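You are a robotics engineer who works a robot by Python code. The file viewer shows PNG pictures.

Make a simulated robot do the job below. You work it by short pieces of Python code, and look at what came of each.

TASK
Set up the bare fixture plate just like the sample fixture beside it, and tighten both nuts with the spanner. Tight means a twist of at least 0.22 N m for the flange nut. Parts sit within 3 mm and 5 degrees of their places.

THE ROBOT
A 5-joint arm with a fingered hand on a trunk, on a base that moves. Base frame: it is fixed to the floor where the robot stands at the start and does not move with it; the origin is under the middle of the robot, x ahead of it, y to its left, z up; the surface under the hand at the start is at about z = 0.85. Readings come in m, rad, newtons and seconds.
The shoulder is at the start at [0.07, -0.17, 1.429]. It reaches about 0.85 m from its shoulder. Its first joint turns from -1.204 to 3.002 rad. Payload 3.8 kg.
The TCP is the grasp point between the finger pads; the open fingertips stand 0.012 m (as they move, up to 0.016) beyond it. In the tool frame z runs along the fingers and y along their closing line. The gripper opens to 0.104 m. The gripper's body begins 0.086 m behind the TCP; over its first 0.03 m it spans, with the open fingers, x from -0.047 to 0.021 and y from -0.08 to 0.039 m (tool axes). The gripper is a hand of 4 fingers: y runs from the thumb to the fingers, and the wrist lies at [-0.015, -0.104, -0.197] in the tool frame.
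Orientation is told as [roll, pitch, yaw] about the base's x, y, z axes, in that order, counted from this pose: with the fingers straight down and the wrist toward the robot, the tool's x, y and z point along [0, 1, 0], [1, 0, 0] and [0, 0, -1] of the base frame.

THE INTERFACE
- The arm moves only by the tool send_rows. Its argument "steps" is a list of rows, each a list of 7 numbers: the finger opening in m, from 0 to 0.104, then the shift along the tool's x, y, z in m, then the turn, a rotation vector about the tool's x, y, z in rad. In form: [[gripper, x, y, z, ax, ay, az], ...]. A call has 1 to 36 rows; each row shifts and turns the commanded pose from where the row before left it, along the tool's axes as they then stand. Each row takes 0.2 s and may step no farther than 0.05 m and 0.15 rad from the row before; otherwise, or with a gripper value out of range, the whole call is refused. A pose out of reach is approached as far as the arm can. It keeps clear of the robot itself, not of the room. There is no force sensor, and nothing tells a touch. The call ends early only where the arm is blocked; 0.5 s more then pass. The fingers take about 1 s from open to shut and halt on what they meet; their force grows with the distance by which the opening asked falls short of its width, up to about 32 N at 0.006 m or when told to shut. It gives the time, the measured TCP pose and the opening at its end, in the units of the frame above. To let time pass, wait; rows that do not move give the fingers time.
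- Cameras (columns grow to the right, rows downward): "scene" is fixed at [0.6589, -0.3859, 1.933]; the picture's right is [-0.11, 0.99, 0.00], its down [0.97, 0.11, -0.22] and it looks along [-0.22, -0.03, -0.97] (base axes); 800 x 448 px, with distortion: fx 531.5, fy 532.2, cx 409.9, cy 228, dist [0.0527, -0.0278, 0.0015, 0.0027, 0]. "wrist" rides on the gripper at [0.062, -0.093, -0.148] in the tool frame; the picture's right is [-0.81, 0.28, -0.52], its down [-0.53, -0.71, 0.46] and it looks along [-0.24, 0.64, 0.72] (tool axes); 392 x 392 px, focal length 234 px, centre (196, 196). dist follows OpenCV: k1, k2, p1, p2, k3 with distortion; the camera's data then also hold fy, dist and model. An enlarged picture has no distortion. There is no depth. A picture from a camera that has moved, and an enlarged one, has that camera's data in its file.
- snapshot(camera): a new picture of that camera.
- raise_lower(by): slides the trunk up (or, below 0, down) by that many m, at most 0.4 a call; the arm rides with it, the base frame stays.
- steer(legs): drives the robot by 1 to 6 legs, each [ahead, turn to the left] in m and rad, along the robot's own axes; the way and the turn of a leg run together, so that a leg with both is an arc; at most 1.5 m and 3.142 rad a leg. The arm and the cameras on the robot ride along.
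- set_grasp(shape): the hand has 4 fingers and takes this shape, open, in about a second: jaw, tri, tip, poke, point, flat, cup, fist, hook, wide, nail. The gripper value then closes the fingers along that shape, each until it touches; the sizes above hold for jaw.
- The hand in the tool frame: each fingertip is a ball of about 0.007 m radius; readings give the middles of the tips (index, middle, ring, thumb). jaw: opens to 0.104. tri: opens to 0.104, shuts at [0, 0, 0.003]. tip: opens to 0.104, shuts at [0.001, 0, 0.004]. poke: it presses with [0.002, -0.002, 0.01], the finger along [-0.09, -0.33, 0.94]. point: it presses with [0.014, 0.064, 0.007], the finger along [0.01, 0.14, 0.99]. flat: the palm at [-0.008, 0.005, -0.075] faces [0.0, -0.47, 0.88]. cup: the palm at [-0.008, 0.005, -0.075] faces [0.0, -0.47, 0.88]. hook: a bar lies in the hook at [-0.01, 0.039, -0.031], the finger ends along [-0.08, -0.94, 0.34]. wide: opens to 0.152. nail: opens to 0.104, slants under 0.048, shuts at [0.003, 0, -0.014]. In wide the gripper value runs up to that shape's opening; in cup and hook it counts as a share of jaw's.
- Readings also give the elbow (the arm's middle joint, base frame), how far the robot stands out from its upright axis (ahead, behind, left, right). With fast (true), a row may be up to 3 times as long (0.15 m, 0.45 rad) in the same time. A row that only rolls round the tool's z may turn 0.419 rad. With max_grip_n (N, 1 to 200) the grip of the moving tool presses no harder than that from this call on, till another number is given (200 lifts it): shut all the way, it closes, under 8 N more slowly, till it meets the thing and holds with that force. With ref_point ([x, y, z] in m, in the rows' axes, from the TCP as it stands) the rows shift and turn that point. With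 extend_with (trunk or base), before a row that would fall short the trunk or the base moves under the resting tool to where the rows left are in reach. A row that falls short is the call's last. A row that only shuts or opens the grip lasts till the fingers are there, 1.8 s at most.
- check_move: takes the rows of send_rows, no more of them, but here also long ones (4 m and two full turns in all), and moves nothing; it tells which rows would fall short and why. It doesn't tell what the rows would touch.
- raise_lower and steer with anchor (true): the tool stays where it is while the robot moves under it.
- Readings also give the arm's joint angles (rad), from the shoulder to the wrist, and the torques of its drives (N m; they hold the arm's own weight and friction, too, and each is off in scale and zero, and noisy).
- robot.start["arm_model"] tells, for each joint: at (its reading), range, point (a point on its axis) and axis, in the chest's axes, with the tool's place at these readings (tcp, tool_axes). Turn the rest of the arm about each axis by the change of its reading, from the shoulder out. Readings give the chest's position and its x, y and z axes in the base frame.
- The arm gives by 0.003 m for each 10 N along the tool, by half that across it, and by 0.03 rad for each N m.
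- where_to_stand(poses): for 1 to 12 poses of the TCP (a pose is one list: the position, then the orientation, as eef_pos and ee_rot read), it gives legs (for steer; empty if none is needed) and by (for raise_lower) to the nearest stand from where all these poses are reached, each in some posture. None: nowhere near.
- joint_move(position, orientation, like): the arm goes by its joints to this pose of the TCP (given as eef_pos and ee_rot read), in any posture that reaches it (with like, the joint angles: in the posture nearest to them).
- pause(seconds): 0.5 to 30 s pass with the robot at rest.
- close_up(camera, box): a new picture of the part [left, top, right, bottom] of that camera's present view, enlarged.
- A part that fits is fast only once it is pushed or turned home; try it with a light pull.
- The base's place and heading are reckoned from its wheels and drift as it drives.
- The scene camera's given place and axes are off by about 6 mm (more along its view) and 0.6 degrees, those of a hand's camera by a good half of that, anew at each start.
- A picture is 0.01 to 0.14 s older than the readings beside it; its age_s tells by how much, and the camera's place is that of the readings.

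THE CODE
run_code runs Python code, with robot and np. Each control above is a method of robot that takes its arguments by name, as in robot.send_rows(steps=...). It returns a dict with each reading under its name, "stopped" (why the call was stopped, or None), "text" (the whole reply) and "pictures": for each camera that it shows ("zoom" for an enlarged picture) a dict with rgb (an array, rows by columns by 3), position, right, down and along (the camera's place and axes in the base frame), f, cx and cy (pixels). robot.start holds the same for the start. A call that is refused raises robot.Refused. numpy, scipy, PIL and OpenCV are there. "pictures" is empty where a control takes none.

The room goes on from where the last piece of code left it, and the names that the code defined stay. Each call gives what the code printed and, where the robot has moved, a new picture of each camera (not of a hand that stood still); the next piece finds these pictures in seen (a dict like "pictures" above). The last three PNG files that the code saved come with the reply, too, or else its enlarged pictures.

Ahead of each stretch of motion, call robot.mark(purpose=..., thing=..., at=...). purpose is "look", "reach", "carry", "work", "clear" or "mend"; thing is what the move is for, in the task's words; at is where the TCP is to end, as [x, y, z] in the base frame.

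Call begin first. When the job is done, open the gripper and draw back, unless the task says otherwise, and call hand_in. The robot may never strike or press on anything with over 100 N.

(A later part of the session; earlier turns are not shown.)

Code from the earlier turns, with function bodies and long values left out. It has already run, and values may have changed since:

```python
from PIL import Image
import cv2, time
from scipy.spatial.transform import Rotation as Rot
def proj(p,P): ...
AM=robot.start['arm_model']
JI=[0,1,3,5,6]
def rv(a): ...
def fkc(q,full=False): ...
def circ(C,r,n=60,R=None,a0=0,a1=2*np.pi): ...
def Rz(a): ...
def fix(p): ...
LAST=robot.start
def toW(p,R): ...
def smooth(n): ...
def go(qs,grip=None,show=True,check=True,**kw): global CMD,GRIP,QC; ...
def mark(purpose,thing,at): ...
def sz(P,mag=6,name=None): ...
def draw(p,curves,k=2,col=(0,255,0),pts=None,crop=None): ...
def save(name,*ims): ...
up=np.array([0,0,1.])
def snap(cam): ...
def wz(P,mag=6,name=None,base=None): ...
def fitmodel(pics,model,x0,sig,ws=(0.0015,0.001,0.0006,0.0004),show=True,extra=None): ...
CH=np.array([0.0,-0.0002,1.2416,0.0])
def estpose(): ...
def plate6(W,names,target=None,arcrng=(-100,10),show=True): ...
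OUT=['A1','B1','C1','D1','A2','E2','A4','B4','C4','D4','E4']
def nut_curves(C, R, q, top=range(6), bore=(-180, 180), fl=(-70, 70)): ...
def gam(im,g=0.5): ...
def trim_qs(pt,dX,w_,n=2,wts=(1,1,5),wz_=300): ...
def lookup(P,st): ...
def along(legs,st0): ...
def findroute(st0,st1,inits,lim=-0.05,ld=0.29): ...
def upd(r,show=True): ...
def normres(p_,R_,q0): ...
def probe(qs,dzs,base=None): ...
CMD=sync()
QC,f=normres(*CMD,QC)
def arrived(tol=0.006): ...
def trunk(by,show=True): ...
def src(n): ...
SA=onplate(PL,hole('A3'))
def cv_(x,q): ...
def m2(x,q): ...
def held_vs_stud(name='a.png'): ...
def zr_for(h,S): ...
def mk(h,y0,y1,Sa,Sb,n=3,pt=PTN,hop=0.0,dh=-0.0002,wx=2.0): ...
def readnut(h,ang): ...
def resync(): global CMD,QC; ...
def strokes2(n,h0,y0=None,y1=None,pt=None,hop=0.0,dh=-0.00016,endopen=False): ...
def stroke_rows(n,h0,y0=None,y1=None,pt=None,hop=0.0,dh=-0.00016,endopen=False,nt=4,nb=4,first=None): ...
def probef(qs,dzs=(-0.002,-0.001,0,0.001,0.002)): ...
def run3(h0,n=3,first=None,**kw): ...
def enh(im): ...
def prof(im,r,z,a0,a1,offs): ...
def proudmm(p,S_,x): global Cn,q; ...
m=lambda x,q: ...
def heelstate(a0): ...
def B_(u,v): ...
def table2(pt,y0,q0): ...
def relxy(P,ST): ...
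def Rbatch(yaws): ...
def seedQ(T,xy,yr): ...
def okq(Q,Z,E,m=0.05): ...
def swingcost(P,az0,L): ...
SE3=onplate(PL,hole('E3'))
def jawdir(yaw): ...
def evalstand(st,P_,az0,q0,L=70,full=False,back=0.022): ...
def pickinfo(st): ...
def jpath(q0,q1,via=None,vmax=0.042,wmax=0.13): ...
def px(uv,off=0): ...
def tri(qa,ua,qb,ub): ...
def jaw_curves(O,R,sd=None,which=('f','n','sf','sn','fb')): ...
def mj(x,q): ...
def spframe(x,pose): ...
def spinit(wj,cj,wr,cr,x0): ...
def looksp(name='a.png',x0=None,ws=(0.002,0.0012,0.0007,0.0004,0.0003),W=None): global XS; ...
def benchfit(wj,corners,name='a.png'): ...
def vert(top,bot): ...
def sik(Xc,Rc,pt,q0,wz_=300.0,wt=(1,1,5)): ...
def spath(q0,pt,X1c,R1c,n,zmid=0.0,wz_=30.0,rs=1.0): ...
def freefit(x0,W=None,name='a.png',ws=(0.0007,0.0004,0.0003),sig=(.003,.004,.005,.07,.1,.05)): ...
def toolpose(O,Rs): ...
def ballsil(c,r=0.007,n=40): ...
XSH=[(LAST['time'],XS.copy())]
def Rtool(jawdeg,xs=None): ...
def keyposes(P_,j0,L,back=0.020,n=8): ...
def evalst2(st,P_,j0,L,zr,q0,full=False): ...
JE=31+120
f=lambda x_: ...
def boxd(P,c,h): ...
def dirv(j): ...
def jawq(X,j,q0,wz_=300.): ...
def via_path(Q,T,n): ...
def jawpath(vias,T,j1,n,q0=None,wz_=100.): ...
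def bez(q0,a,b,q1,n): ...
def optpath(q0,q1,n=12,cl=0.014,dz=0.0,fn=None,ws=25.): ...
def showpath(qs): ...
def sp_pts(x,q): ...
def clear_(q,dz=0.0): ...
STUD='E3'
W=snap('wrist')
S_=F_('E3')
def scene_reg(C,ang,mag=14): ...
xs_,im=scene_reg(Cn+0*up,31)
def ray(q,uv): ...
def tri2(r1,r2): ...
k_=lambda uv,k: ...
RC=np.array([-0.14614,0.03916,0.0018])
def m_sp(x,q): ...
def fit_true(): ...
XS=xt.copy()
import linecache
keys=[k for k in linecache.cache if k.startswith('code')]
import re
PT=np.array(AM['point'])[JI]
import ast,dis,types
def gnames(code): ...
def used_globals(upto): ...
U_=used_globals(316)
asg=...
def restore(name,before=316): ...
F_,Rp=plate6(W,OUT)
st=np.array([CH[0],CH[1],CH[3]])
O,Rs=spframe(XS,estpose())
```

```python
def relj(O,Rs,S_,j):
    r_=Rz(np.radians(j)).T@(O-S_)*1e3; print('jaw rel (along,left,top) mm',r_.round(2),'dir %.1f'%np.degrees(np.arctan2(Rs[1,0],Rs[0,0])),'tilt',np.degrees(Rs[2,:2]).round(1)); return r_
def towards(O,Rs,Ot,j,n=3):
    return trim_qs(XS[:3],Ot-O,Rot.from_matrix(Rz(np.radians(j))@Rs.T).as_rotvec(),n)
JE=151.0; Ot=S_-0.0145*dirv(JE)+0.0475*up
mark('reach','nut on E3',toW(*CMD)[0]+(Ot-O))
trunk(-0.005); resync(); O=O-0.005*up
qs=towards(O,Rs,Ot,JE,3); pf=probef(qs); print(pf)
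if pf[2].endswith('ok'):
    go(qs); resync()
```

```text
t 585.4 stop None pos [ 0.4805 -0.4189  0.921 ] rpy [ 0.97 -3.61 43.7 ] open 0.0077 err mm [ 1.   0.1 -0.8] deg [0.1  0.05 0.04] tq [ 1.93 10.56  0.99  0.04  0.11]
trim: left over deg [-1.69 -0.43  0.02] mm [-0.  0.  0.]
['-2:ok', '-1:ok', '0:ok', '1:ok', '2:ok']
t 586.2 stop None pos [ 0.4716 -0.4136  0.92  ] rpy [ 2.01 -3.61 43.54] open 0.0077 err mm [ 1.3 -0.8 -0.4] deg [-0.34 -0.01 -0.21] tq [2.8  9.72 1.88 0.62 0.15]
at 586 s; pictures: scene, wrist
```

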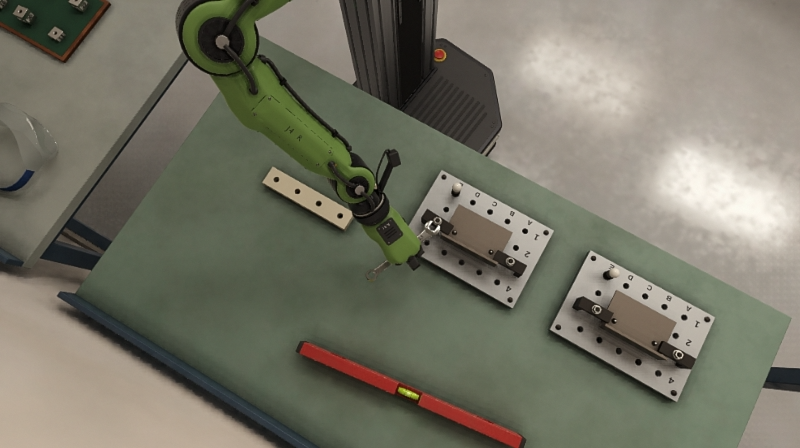

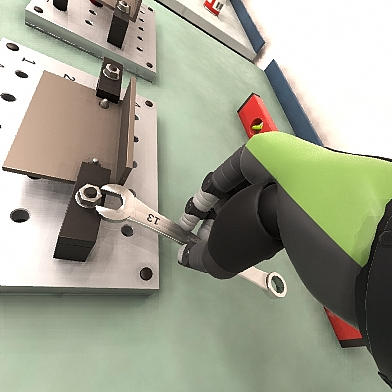

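```python
def studreg(S_,mag=20):
    """shift of the scene view, from the stud's tip and the nut's bore"""
    p=sz(S_+0.05*up,mag); return p
def bifit(x0,ang,j,nuttop=range(6),name='a.png',ws=(0.0006,0.0004,0.0003),which=('f','n','sf','sn'),nutfix=False):
    W_=snap('wrist'); F_,Rp_=plate6(W_,OUT,show=False); Sx=F_(STUD); pose=estpose(); O_,R_=spframe(x0,pose)
    pn=wz(Sx+0.046*up,10,base=W_); pn=dict(pn,rgb=gam(pn['rgb'],0.6))
    mn=lambda x,q:nut_curves(Sx+x[:3],Rz(x[3]),q,nuttop,bore=(-100,100),fl=None)
    xn_=fitmodel([pn],mn,[0,0,0.0479,np.radians(ang)],[.001,.001,.00001,.06],ws=(0.0006,0.0004,0.0003),show=False); C_=Sx+xn_[:3]
    p_s=sz(C_+(O_-C_)*0.5,22); p_s=dict(p_s,rgb=gam(p_s['rgb'],0.8))
    sh0=np.r_[(globals()[{'E3':'SE3','A3':'SA'}[STUD]]-Sx)[:2]+SSH]
    ms=lambda x,q:nut_curves(C_+np.r_[x[:2],0],Rz(x[2]),q,nuttop,bore=(-80,80),fl=None)
    xs2=fitmodel([p_s],ms,[*sh0,xn_[3]],[.002,.002,.03],ws=(0.0008,0.0005,0.0003),show=False); sh=np.r_[xs2[:2],0]
    wj_=wz(O_,5,base=W_); wr_=wz(O_+R_@RC,7,base=W_); wj_,wr_=[dict(a,rgb=gam(a['rgb'],0.7)) for a in (wj_,wr_)]
    def mm(x,q):
        Oo,Ro=spframe(x,pose)
        if 'pose' not in q: return [c+sh for c in jaw_curves(Oo,Ro,which=[w for w in which if w!='sf'])]
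        u=proj(q,Oo)
        return jaw_curves(Oo,Ro,which=which) if (0<u[0]<392 and 0<u[1]<392) else [circ(Oo+Ro@RC,0.00734,30,Ro)]
    x_=fitmodel([wj_,wr_,p_s],mm,x0,(.002,.002,.002,.02,.02,.02),ws=ws,show=False); O_,R_=spframe(x_,pose)
    print('nut side',(xn_[:2]*1e3).round(2),'angle wrist %.1f scene %.1f'%(np.degrees(xn_[3])%60,np.degrees(xs2[2])%60),'shift',((xs2[:2]-sh0)*1e3).round(2),'| in tool',(x_[:3]*1e3).round(1),np.degrees(x_[3:]).round(1))
    Sn=C_-0.0479*up; relj(O_,R_,Sn,j)
    save(name,draw(wj_,mm(x_,fix(wj_))+mn(xn_,fix(wj_))),draw(p_s,mm(x_,fix(p_s))+ms(xs2,fix(p_s)),crop=(176,20,624,412)))
    return x_,O_,R_,Sn,np.degrees(xn_[3])
SSH=xs_[:2]-(SE3-S_)[:2]; print(SSH)
xb,O,Rs,Sn,an=bifit(XS,31,JE,nuttop=range(6))
```

```text
[ 0.0001 -0.    ]
nut side [0.2  0.13] angle wrist 31.2 scene 31.3 shift [-0.12 -0.18] | in tool [67.1 -4.3  5.8] [ 2.2 -3.5 -1.8]
jaw rel (along,left,top) mm [-15.11   0.15  46.43] dir 150.3 tilt [-1.8 -1. ]
at 586 s; pictures: a.png
```

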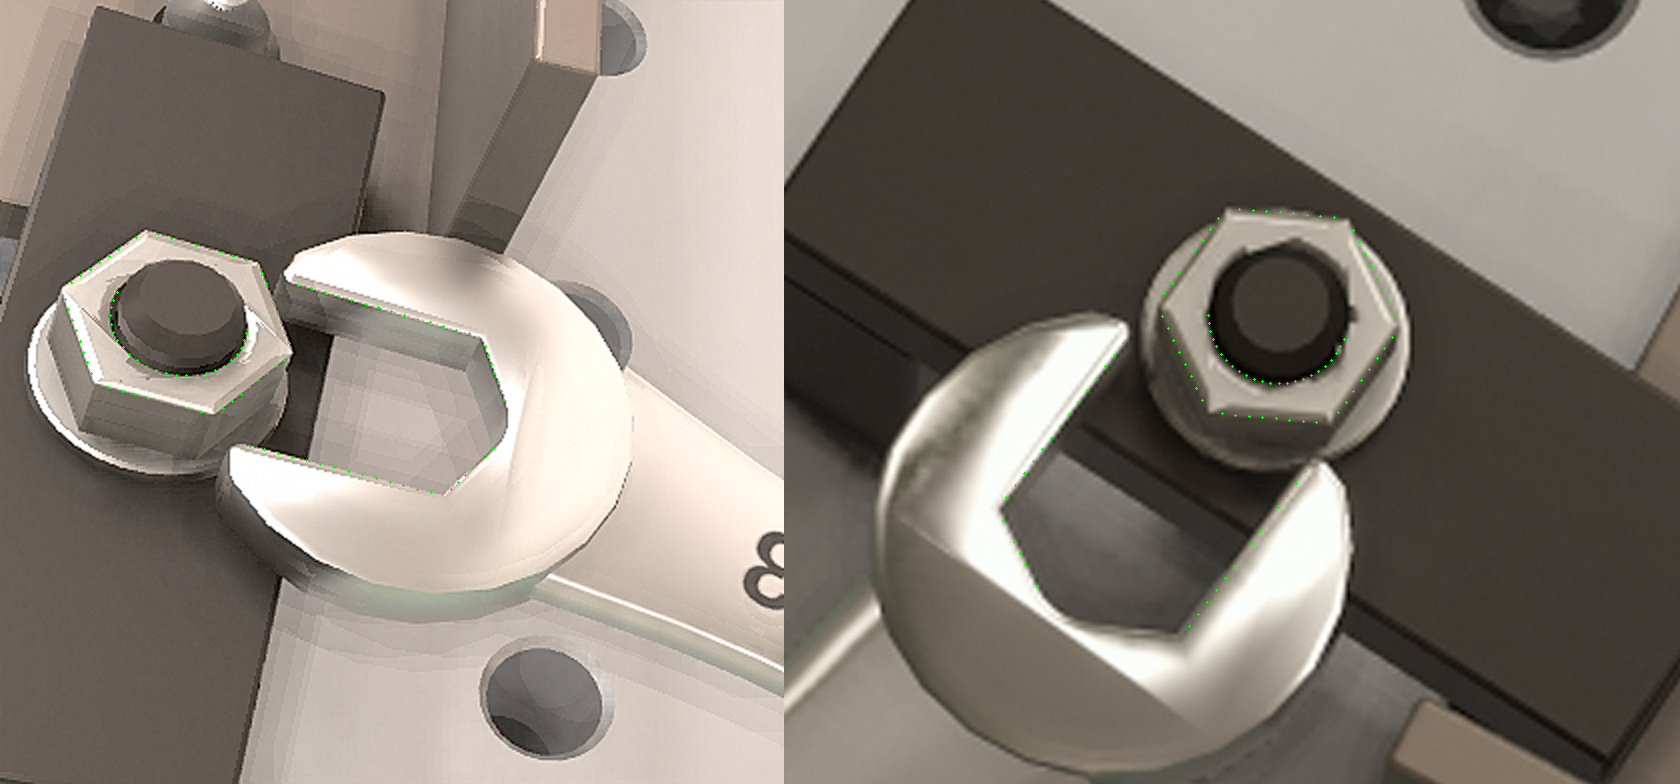

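```python
XS=xb.copy(); XSH.append((LAST['time'],XS.copy()))
def slide(O,Rs,Sn,j,al,top,n=4,lat=0.0,first=0.3):
    """lateral, height and heading are put right in the first rows; then straight along the jaw"""
    A_=Rz(CH[3]); Pc,Rc_=fkc(QC); X0=Pc+Rc_@XS[:3]; Rj=Rz(np.radians(j)); d=Rj.T@(Sn-O)+np.array([al,lat,top]); w_=Rot.from_matrix(Rj@Rs.T).as_rotvec(); q_=QC; out=[]
    for s_ in smooth(n):
        s2=min(1,s_/first); q_,e_,d_=sik(X0+A_.T@Rj@(d*[s_,s2,s2]),rv(A_.T@w_*s2)@Rc_,XS[:3],q_); out.append(q_)
    print('slide mm',(d*1e3).round(2),'left',e_.round(1)); return out
qs=slide(O,Rs,Sn,JE,-0.008,0.0476,n=3,first=0.2); pf=probef(qs); print(pf)
if pf[2].endswith('ok'):
    go(qs); resync(); xb,O,Rs,Sn,an=bifit(XS,31,JE,nuttop=[0,1,2,3],which=('f','n','sn'))
```

```text
slide mm [ 7.11 -0.15  1.17] left [-1.5 -0.4  0. ]
['-2:ok', '-1:ok', '0:ok', '1:ok', '2:ok']
t 587.2 stop None pos [ 0.469  -0.4109  0.9189] rpy [ 2.98 -3.78 43.94] open 0.0078 err mm [ 4.8 -2.3 -1.4] deg [-0.33 -0.18 -0.28] tq [3.01 8.67 4.73 1.74 0.27]
nut side [0.18 0.04] angle wrist 31.3 scene 30.6 shift [-0.09 -0.13] | in tool [67.1 -4.7  5.8] [-1.5 -3.4 -2.1]
jaw rel (along,left,top) mm [-11.17   0.11  46.77] dir 150.9 tilt [-1.9 -5. ]
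at 587 s; pictures: scene, wrist, a.png
```

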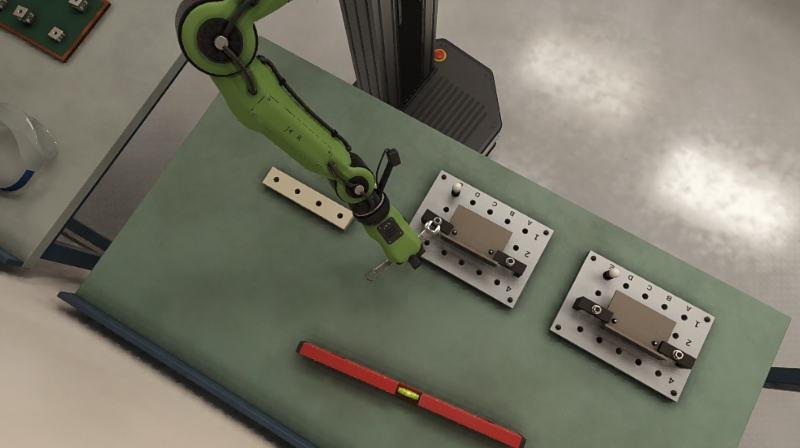

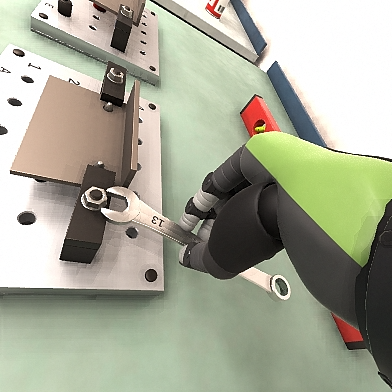

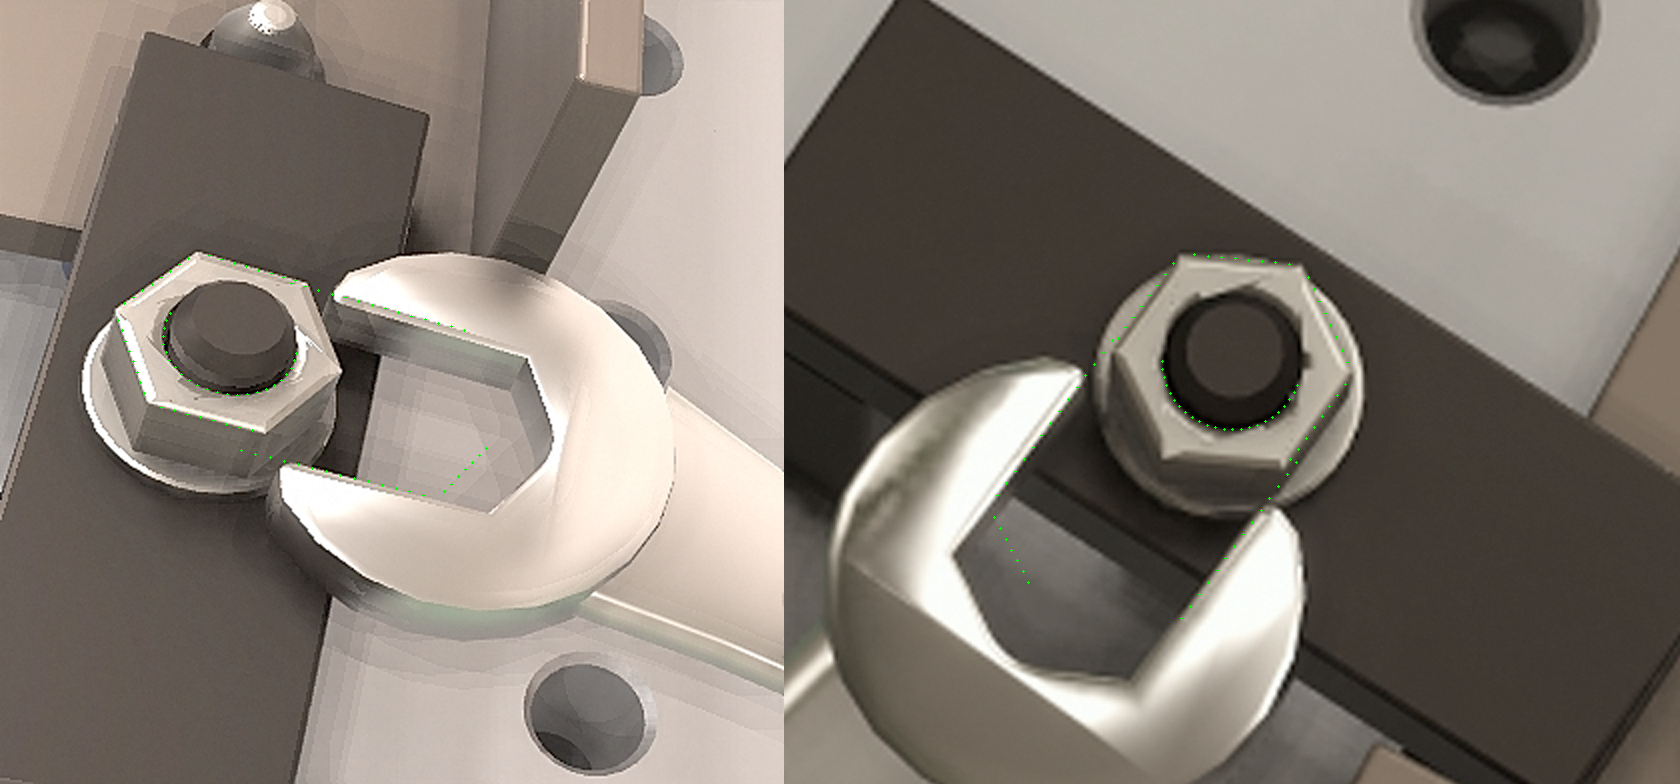

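```python
x0=XS.copy(); x0[0]-=0.0037
xb,O,Rs,Sn,an=bifit(x0,31,JE); XS=xb.copy()
mark('mend','spanner',toW(*CMD)[0]-0.0065*dirv(JE)+0.002*up)
A_=Rz(CH[3]); Pc,Rc_=fkc(QC); X0=Pc+Rc_@XS[:3]; qs=[]; q_=QC
for d_,z_ in ((0.003,0),(0.0058,0.0002),(0.0065,0.0012)):
    q_,e_,_=sik(X0+A_.T@(-d_*dirv(JE)+z_*up),Rc_,XS[:3],q_); qs.append(q_)
print(probef(qs)); go(qs); resync()
xb,O,Rs,Sn,an=bifit(XS,31,JE,name='b.png')
```

```text
nut side [0.2  0.04] angle wrist 31.3 scene 30.8 shift [-0.14 -0.11] | in tool [63.3 -3.7  6.1] [ 2.5 -3.8 -1.3]
jaw rel (along,left,top) mm [-15.08   0.22  46.38] dir 150.3 tilt [-1.2 -1.1]
['-2:ok', '-1:ok', '0:ok', '1:ok', '2:ok']
t 588.3 stop None pos [ 0.4709 -0.4117  0.9209] rpy [ 3.27 -3.84 44.17] open 0.0078 err mm [ 1.4 -0.2 -0.2] deg [-0.07 -0.09 -0.04] tq [ 1.74 10.32  1.22  0.06  0.13]
nut side [ 0.14 -0.04] angle wrist 31.3 scene 31.3 shift [ 0.08 -0.03] | in tool [63.  -3.4  6. ] [ 0.8 -3.7 -1.3]
jaw rel (along,left,top) mm [-18.01  -0.49  47.83] dir 150.5 tilt [-1.3 -2.8]
at 588 s; pictures: scene, wrist, a.png, b.png
```

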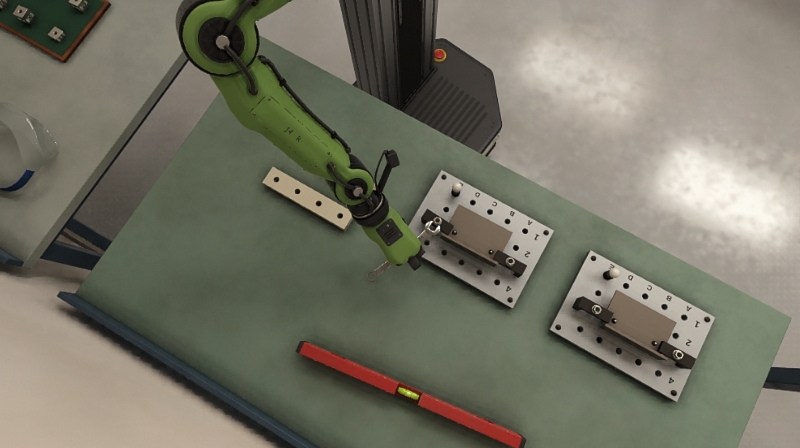

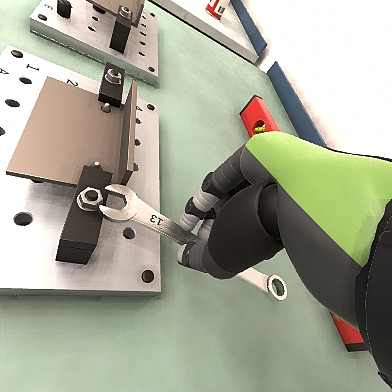

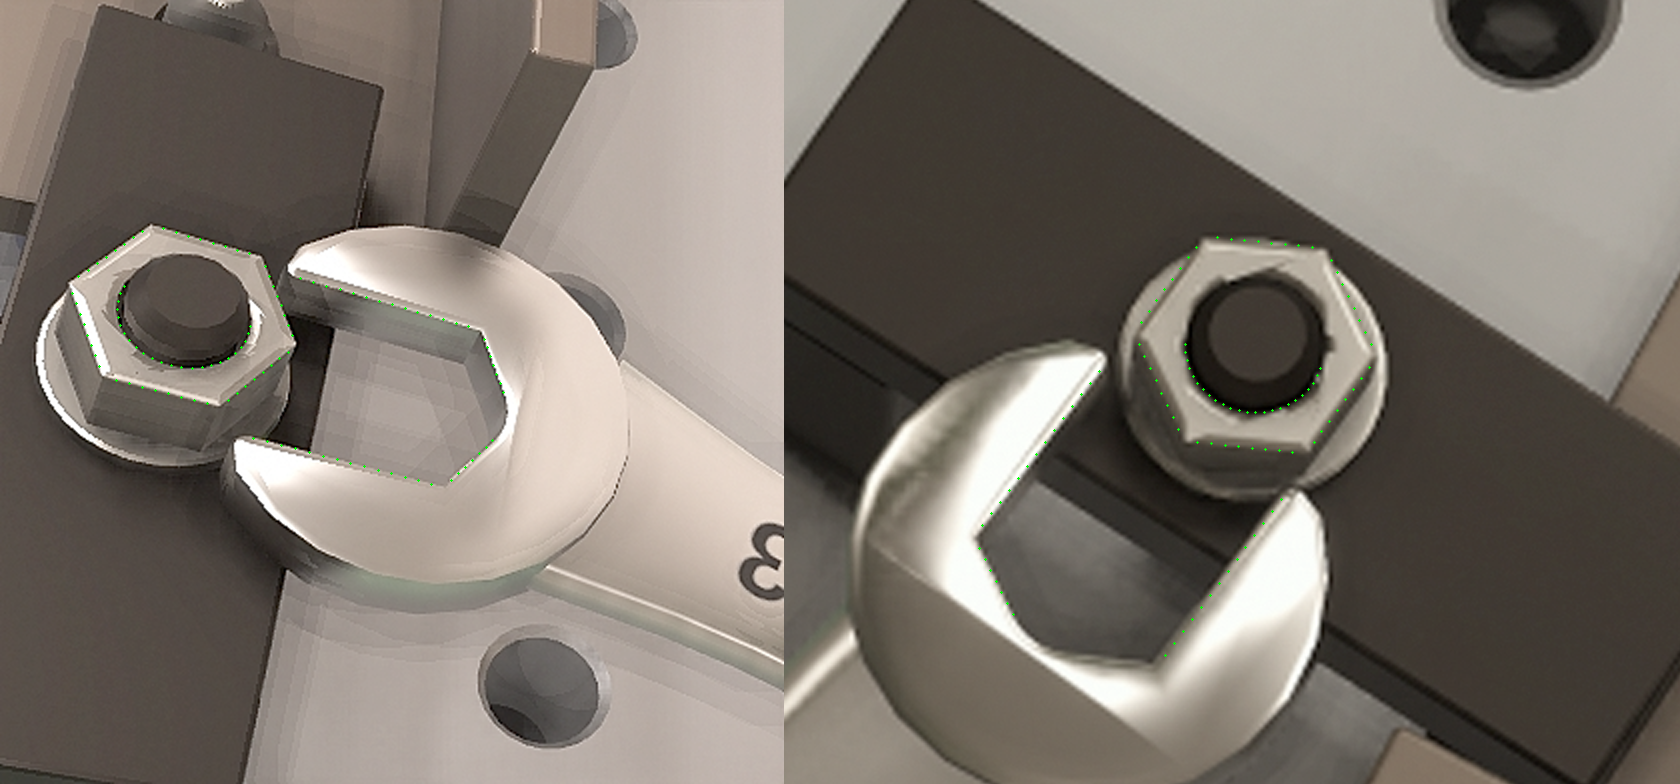

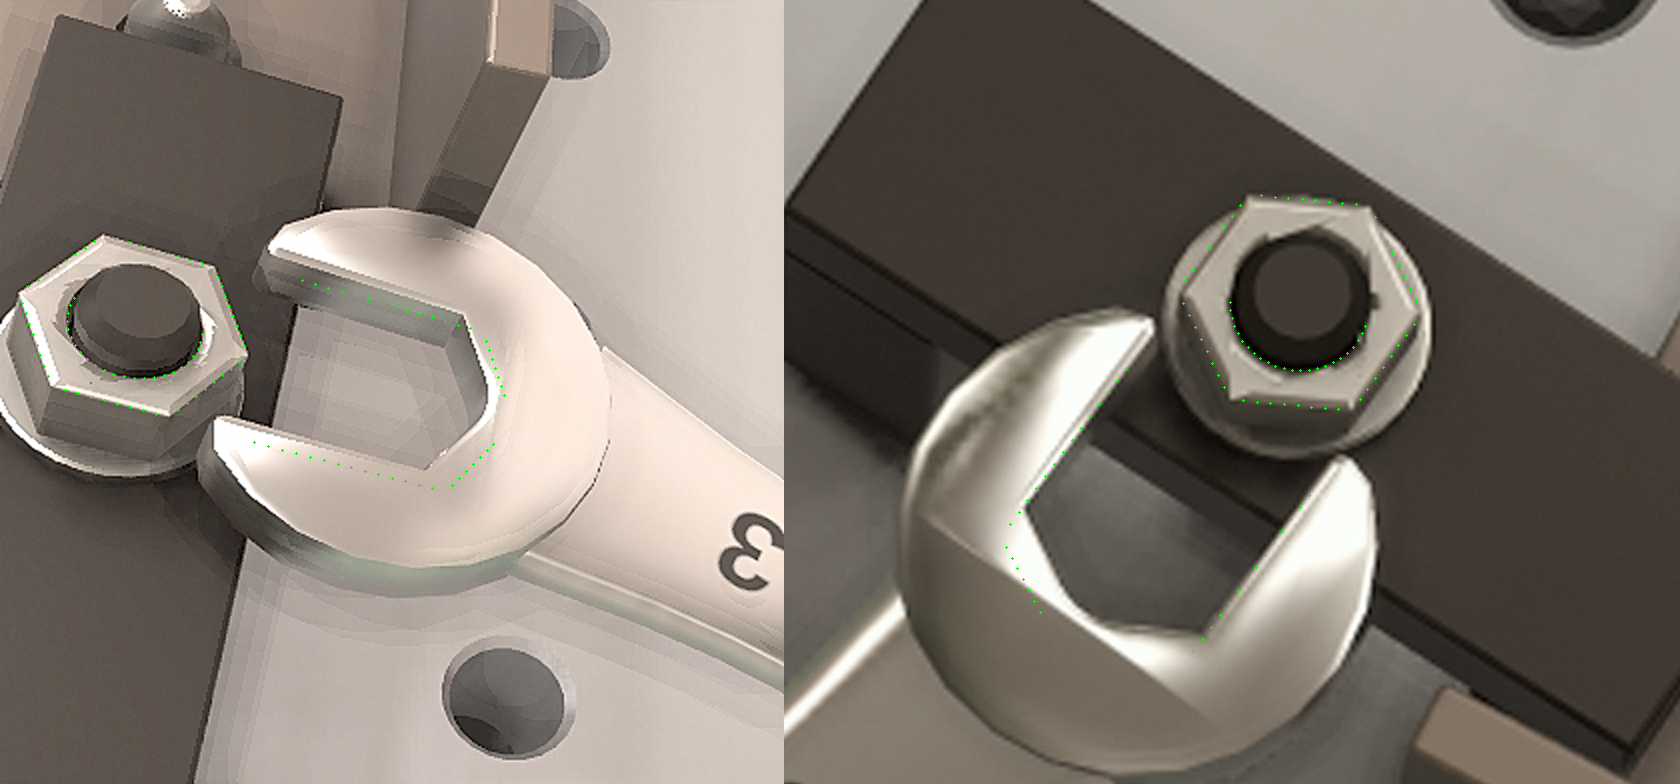

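```python
def gradim(p,s=1.2):
    g=cv2.GaussianBlur(p['rgb'].astype(np.float32),(0,0),s); return cv2.Sobel(g,cv2.CV_32F,1,0),cv2.Sobel(g,cv2.CV_32F,0,1)
def edgescore(p,curves,D):
    """edge strength along the curves for each world shift in D"""
    q_=fix(p); gx,gy=gradim(p); sc=np.zeros(len(D)); c0=np.vstack(curves).mean(0); J=np.array([(proj(q_,c0+e*0.001)-proj(q_,c0-e*0.001))/0.002 for e in np.eye(3)]); du=D@J; H_,W_=gx.shape[:2]
    for c in curves:
        uv=proj(q_,c); t=np.gradient(uv,axis=0); nr=np.c_[t[:,1],-t[:,0]]; nr/=np.linalg.norm(nr,axis=1)[:,None]
        U=np.round(uv[None]+du[:,None]).astype(int); U[...,0]=U[...,0].clip(0,W_-1); U[...,1]=U[...,1].clip(0,H_-1)
        d=np.linalg.norm(gx[U[...,1],U[...,0]]*nr[None,:,0,None]+gy[U[...,1],U[...,0]]*nr[None,:,1,None],axis=2); sc+=np.sqrt(d).mean(1)
    return sc
GRID=np.array([(a,b,c) for a in np.arange(-0.0045,0.00451,0.00025) for b in np.arange(-0.0025,0.00251,0.00025) for c in np.arange(-0.002,0.00201,0.00025)])
def bifit(x0,ang,j,nuttop=range(6),name='a.png',ws=(0.0004,0.0003,0.0002),which=('f','n','sf','sn'),fitnut=True):
    W_=snap('wrist'); F_,Rp_=plate6(W_,OUT,show=False); Sx=F_(STUD); pose=estpose(); O_,R_=spframe(x0,pose)
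    pn=wz(Sx+0.046*up,10,base=W_); pn=dict(pn,rgb=gam(pn['rgb'],0.6))
    mn=lambda x,q:nut_curves(Sx+x[:3],Rz(x[3]),q,nuttop,bore=(-100,100),fl=None)
    xn_=fitmodel([pn],mn,[0,0,0.0479,np.radians(ang)],[.001,.001,.00001,.06],ws=(0.0006,0.0004,0.0003),show=False); C_=Sx+xn_[:3]
    p_s=sz(C_+(O_-C_)*0.5,22); p_s=dict(p_s,rgb=gam(p_s['rgb'],0.9))
    sh0=np.r_[({'E3':SE3,'A3':SA}[STUD]-Sx)[:2]+SSH]
    ms=lambda x,q:nut_curves(C_+np.r_[x[:2],0],Rz(x[2]),q,nuttop,bore=(-80,80),fl=None)
    xs2=fitmodel([p_s],ms,[*sh0,xn_[3]],[.002,.002,.03],ws=(0.0008,0.0005,0.0003),show=False); sh=np.r_[xs2[:2],0]
    wj_=wz(O_,5,base=W_); wr_=wz(O_+R_@RC,7,base=W_); wj_,wr_=[dict(a,rgb=gam(a['rgb'],0.9)) for a in (wj_,wr_)]
    wsn=[w for w in which if w!='sf']; D=GRID@R_.T
    sc=edgescore(wj_,jaw_curves(O_,R_,which=which),D)+edgescore(p_s,[c+sh for c in jaw_curves(O_,R_,which=wsn)],D); d1=D[(sc-((GRID/[.004,.002,.0015])**2).sum(1)*1.5).argmax()]
    G2=np.array([(d1@R_[:,0],b,c) for b in np.arange(-0.005,0.00501,0.00025) for c in np.arange(-0.005,0.00501,0.00025)]); D2=G2@R_.T
    d2=D2[(edgescore(wr_,[circ(O_+R_@RC,0.00734,30,R_)],D2)-((G2[:,1:]/0.004)**2).sum(1)*0.5).argmax()]
    w_=np.cross(R_@RC,d2-d1)/(RC@RC); x1=toolpose(O_+d1,rv(w_)@R_)
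    def mm(x,q):
        Oo,Ro=spframe(x,pose)
        if 'pose' not in q: return [c+sh for c in jaw_curves(Oo,Ro,which=wsn)]
        u=proj(q,Oo)
        return jaw_curves(Oo,Ro,which=which) if (0<u[0]<392 and 0<u[1]<392) else [circ(Oo+Ro@RC,0.00734,30,Ro)]
    x_=fitmodel([wj_,wr_,p_s],mm,x1,(.001,.001,.001,.015,.01,.01),ws=ws,show=False); O_,R_=spframe(x_,pose)
    print('nut side',(xn_[:2]*1e3).round(2),'angle wrist %.1f scene %.1f'%(np.degrees(xn_[3])%60,np.degrees(xs2[2])%60),'shift',((xs2[:2]-sh0)*1e3).round(2),'| in tool',(x_[:3]*1e3).round(1),np.degrees(x_[3:]).round(1))
    Sn=C_-0.0479*up; relj(O_,R_,Sn,j)
    save(name,draw(wj_,mm(x_,fix(wj_))+mn(xn_,fix(wj_))+jaw_curves(O_,R_,which=['fb'])),draw(p_s,mm(x_,fix(p_s))+ms(xs2,fix(p_s)),crop=(176,20,624,412)),draw(wr_,mm(x_,fix(wr_)),k=1))
    return x_,O_,R_,Sn,np.degrees(xn_[3])
xb,O,Rs,Sn,an=bifit(XS,31,JE); XS=xb.copy()
xb,O,Rs,Sn,an=bifit(XS,31,JE); XS=xb.copy()
wj=wz((O+Sn+0.045*up)/2,9); save('w.png',cv2.resize(gam(wj['rgb'],0.8),None,fx=3,fy=3,interpolation=cv2.INTER_CUBIC))
```

```text
nut side [ 0.14 -0.04] angle wrist 31.2 scene 31.1 shift [ 0.09 -0.04] | in tool [64.9 -3.7  4.4] [ 2.8 -2.3 -1.2]
jaw rel (along,left,top) mm [-16.12  -0.7   49.43] dir 150.5 tilt [ 0.6 -1.3]
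nut side [ 0.14 -0.04] angle wrist 31.3 scene 30.8 shift [ 0.09 -0.04] | in tool [64.9 -3.7  4.5] [ 2.8 -2.3 -1.2]
jaw rel (along,left,top) mm [-16.12  -0.71  49.42] dir 150.5 tilt [ 0.6 -1.3]
at 588 s; pictures: w.png
```

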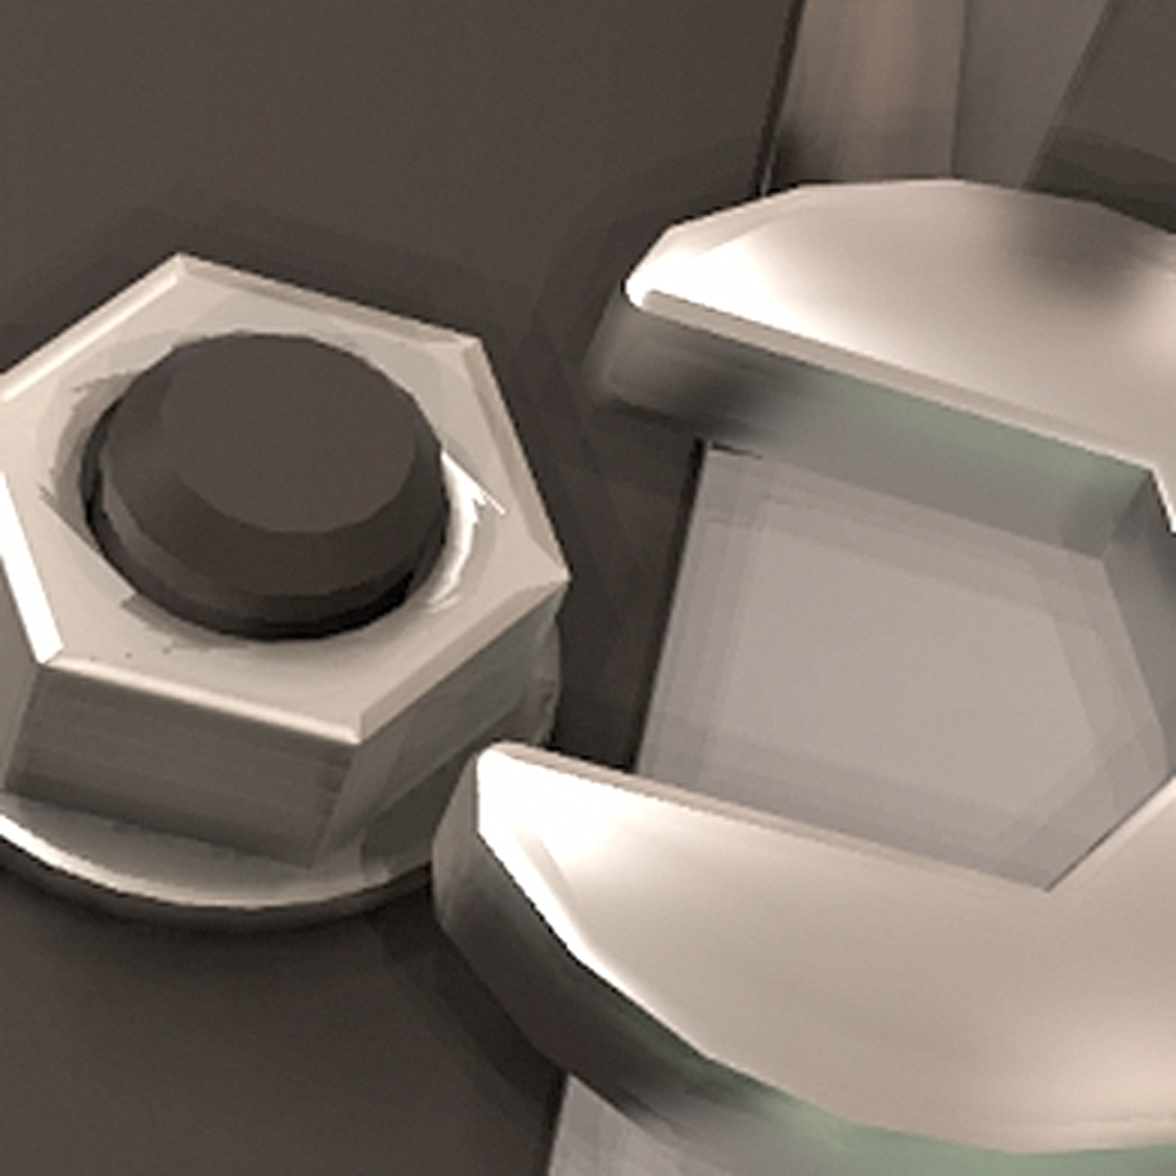

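```python
mark('reach','nut on E3',toW(*CMD)[0]+0.0155*dirv(JE))
qs=slide(O,Rs,Sn,JE,-0.009,0.0485,n=3,first=0.2); pf=probef(qs); print(pf)
if pf[2].endswith('ok'):
    go(qs); resync(); xb,O,Rs,Sn,an=bifit(XS,31,JE,nuttop=[0,1,2,3],which=('f','n','sn','sf'),name='c.png')
```

```text
slide mm [ 7.12  0.71 -0.92] left [-0.9 -0.2  0. ]
['-2:ok', '-1:ok', '0:ok', '1:ok', '2:ok']
t 590.0 stop None pos [ 0.4636 -0.4077  0.9217] rpy [ 2.12 -3.44 44.63] open 0.0077 err mm [0.3 0.7 0.2] deg [-0.17  0.02 -0.12] tq [1.76 9.88 1.18 0.05 0.1 ]
nut side [0.1  0.01] angle wrist 31.9 scene 31.3 shift [ 0.06 -0.05] | in tool [65.3 -3.7  3.5] [ 3.3 -1.3 -1.3]
jaw rel (along,left,top) mm [-8.24  0.05 50.26] dir 151.0 tilt [ 0.7 -0.4]
at 590 s; pictures: scene, wrist
```

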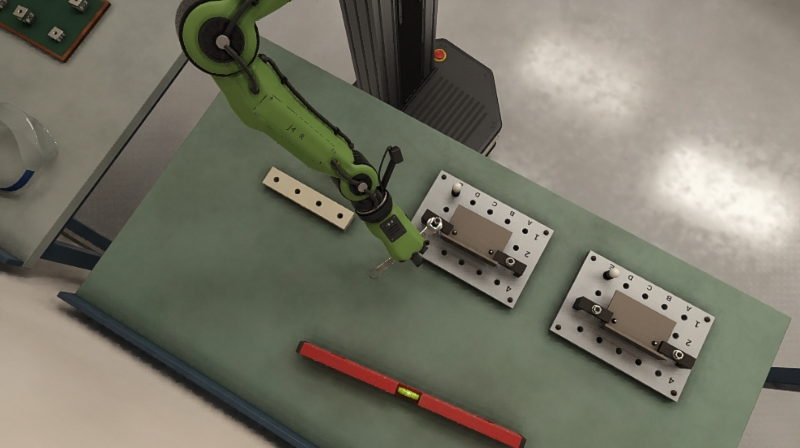

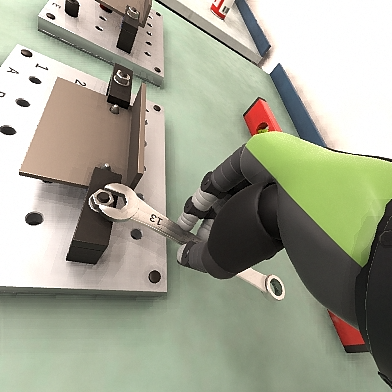

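```python
def save(name,*ims):
    h=max(i.shape[0] for i in ims); im=np.hstack([np.pad(i,((0,h-i.shape[0]),(0,0),(0,0))) for i in ims])
    if im.shape[1]>1800: im=cv2.resize(im,None,fx=1800/im.shape[1],fy=1800/im.shape[1],interpolation=cv2.INTER_AREA)
    Image.fromarray(im).save(name)
xb,O,Rs,Sn,an=bifit(xb,31,JE,nuttop=[0,1,2,3],name='a.png'); XS=xb.copy(); XSH.append((LAST['time'],XS.copy()))
wj=wz((O+Sn+0.045*up)/2,9); save('w.png',cv2.resize(gam(wj['rgb'],0.8),None,fx=3,fy=3,interpolation=cv2.INTER_CUBIC)); print(LAST['fingertips'])
```

```text
nut side [0.09 0.01] angle wrist 31.9 scene 31.3 shift [ 0.04 -0.05] | in tool [65.3 -3.7  3.5] [ 3.4 -1.2 -1.3]
jaw rel (along,left,top) mm [-8.26  0.05 50.26] dir 151.0 tilt [ 0.8 -0.3]
[[0.01, 0.0117, 0.0053], [-0.0094, 0.0124, 0.0023], [-0.0246, -0.0043, -0.0665], [0.0001, -0.0124, 0.0033]]
at 590 s; pictures: a.png, w.png
```

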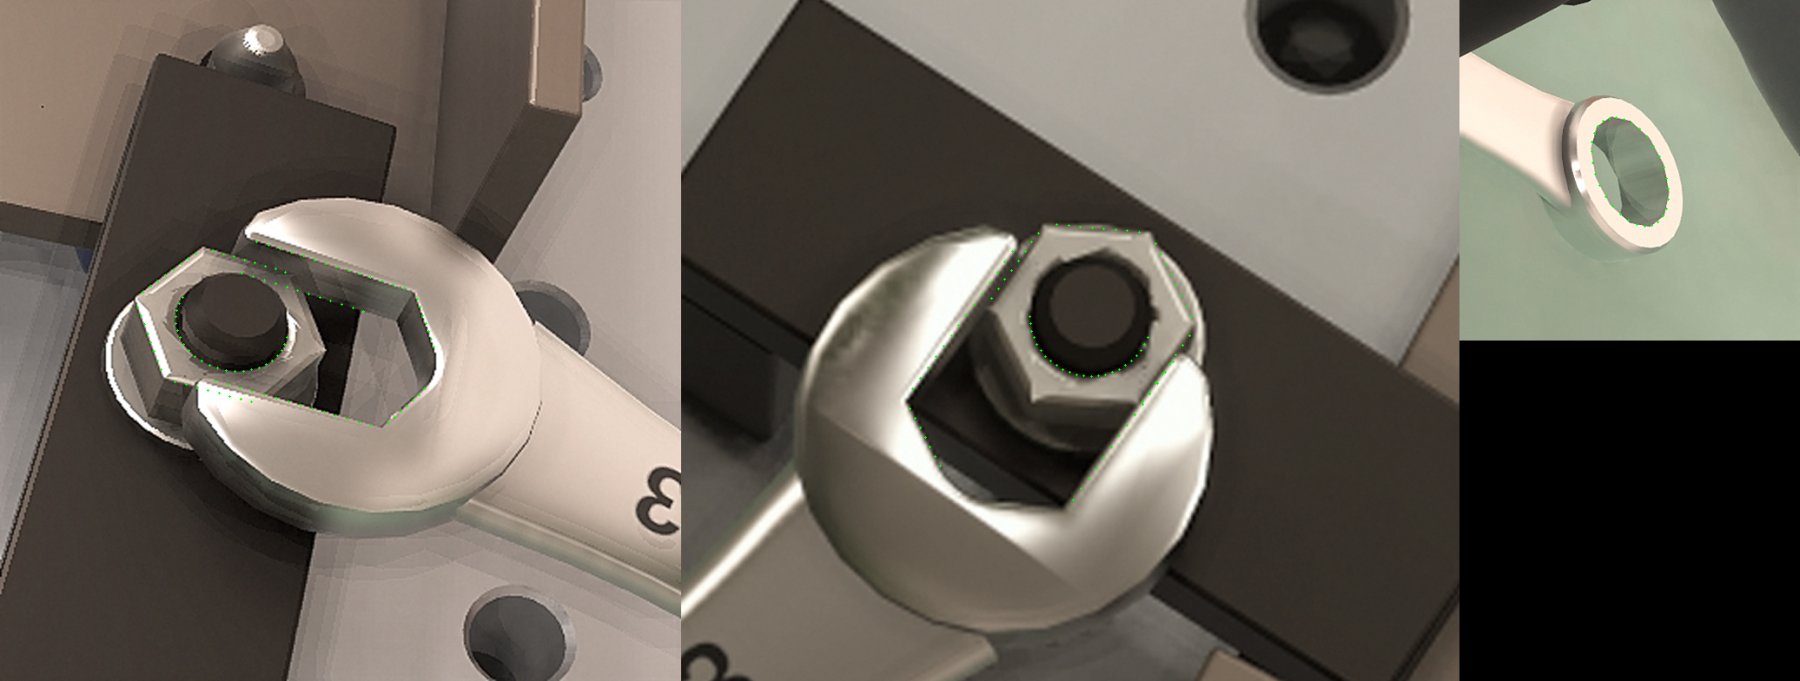

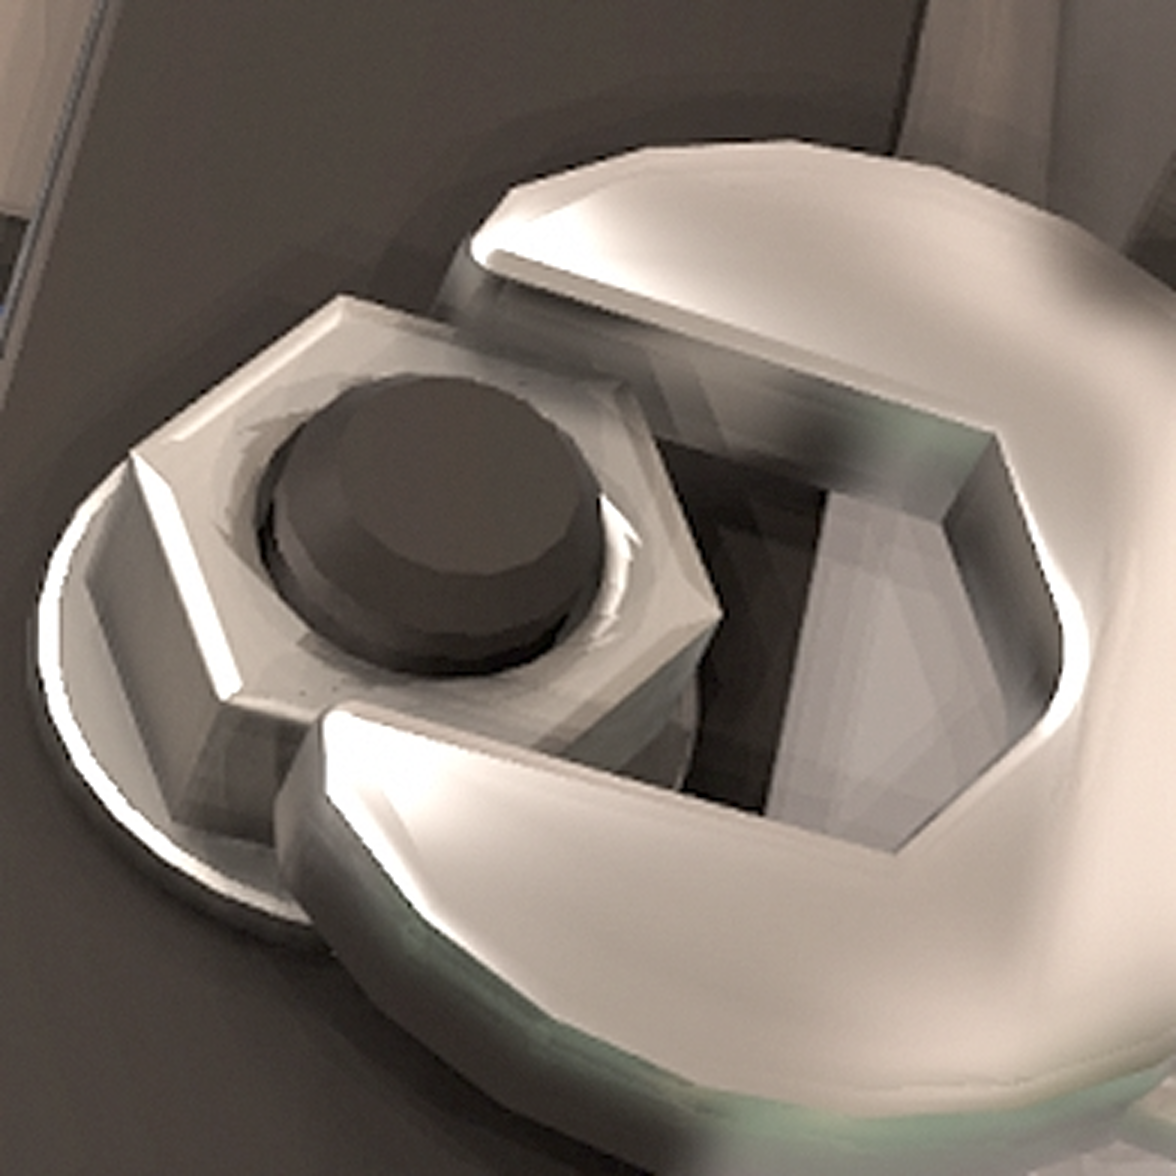

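```python
qs=slide(O,Rs,Sn,JE,-0.0005,0.0476,n=3,first=1.0); pf=probef(qs); print(pf)
if pf[2].endswith('ok'):
    go(qs); resync(); xb,O,Rs,Sn,an=bifit(XS,31,JE,nuttop=[1,2],name='a.png'); print(LAST['fingertips'])
```

```text
slide mm [ 7.76 -0.05 -2.66] left [-0.5 -0.1  0. ]
['-2:ok', '-1:ok', '0:ok', '1:ok', '2:ok']
t 590.8 stop None pos [ 0.4566 -0.4045  0.919 ] rpy [ 1.26 -3.67 44.51] open 0.0077 err mm [ 0.   0.1 -1. ] deg [-0.24  0.18 -0.22] tq [2.43 9.3  1.48 0.24 0.04]
nut side [ 0.19 -0.03] angle wrist 31.8 scene 30.8 shift [-0.19 -0.05] | in tool [65.3 -3.5  1.7] [ 3.9  0.4 -1.2]
jaw rel (along,left,top) mm [-0.41 -0.04 49.6 ] dir 150.8 tilt [ 1.7 -0.2]
[[0.01, 0.0117, 0.0053], [-0.0094, 0.0124, 0.0023], [-0.0246, -0.0043, -0.0665], [0.0001, -0.0124, 0.0033]]
at 591 s; pictures: scene, wrist, a.png
```

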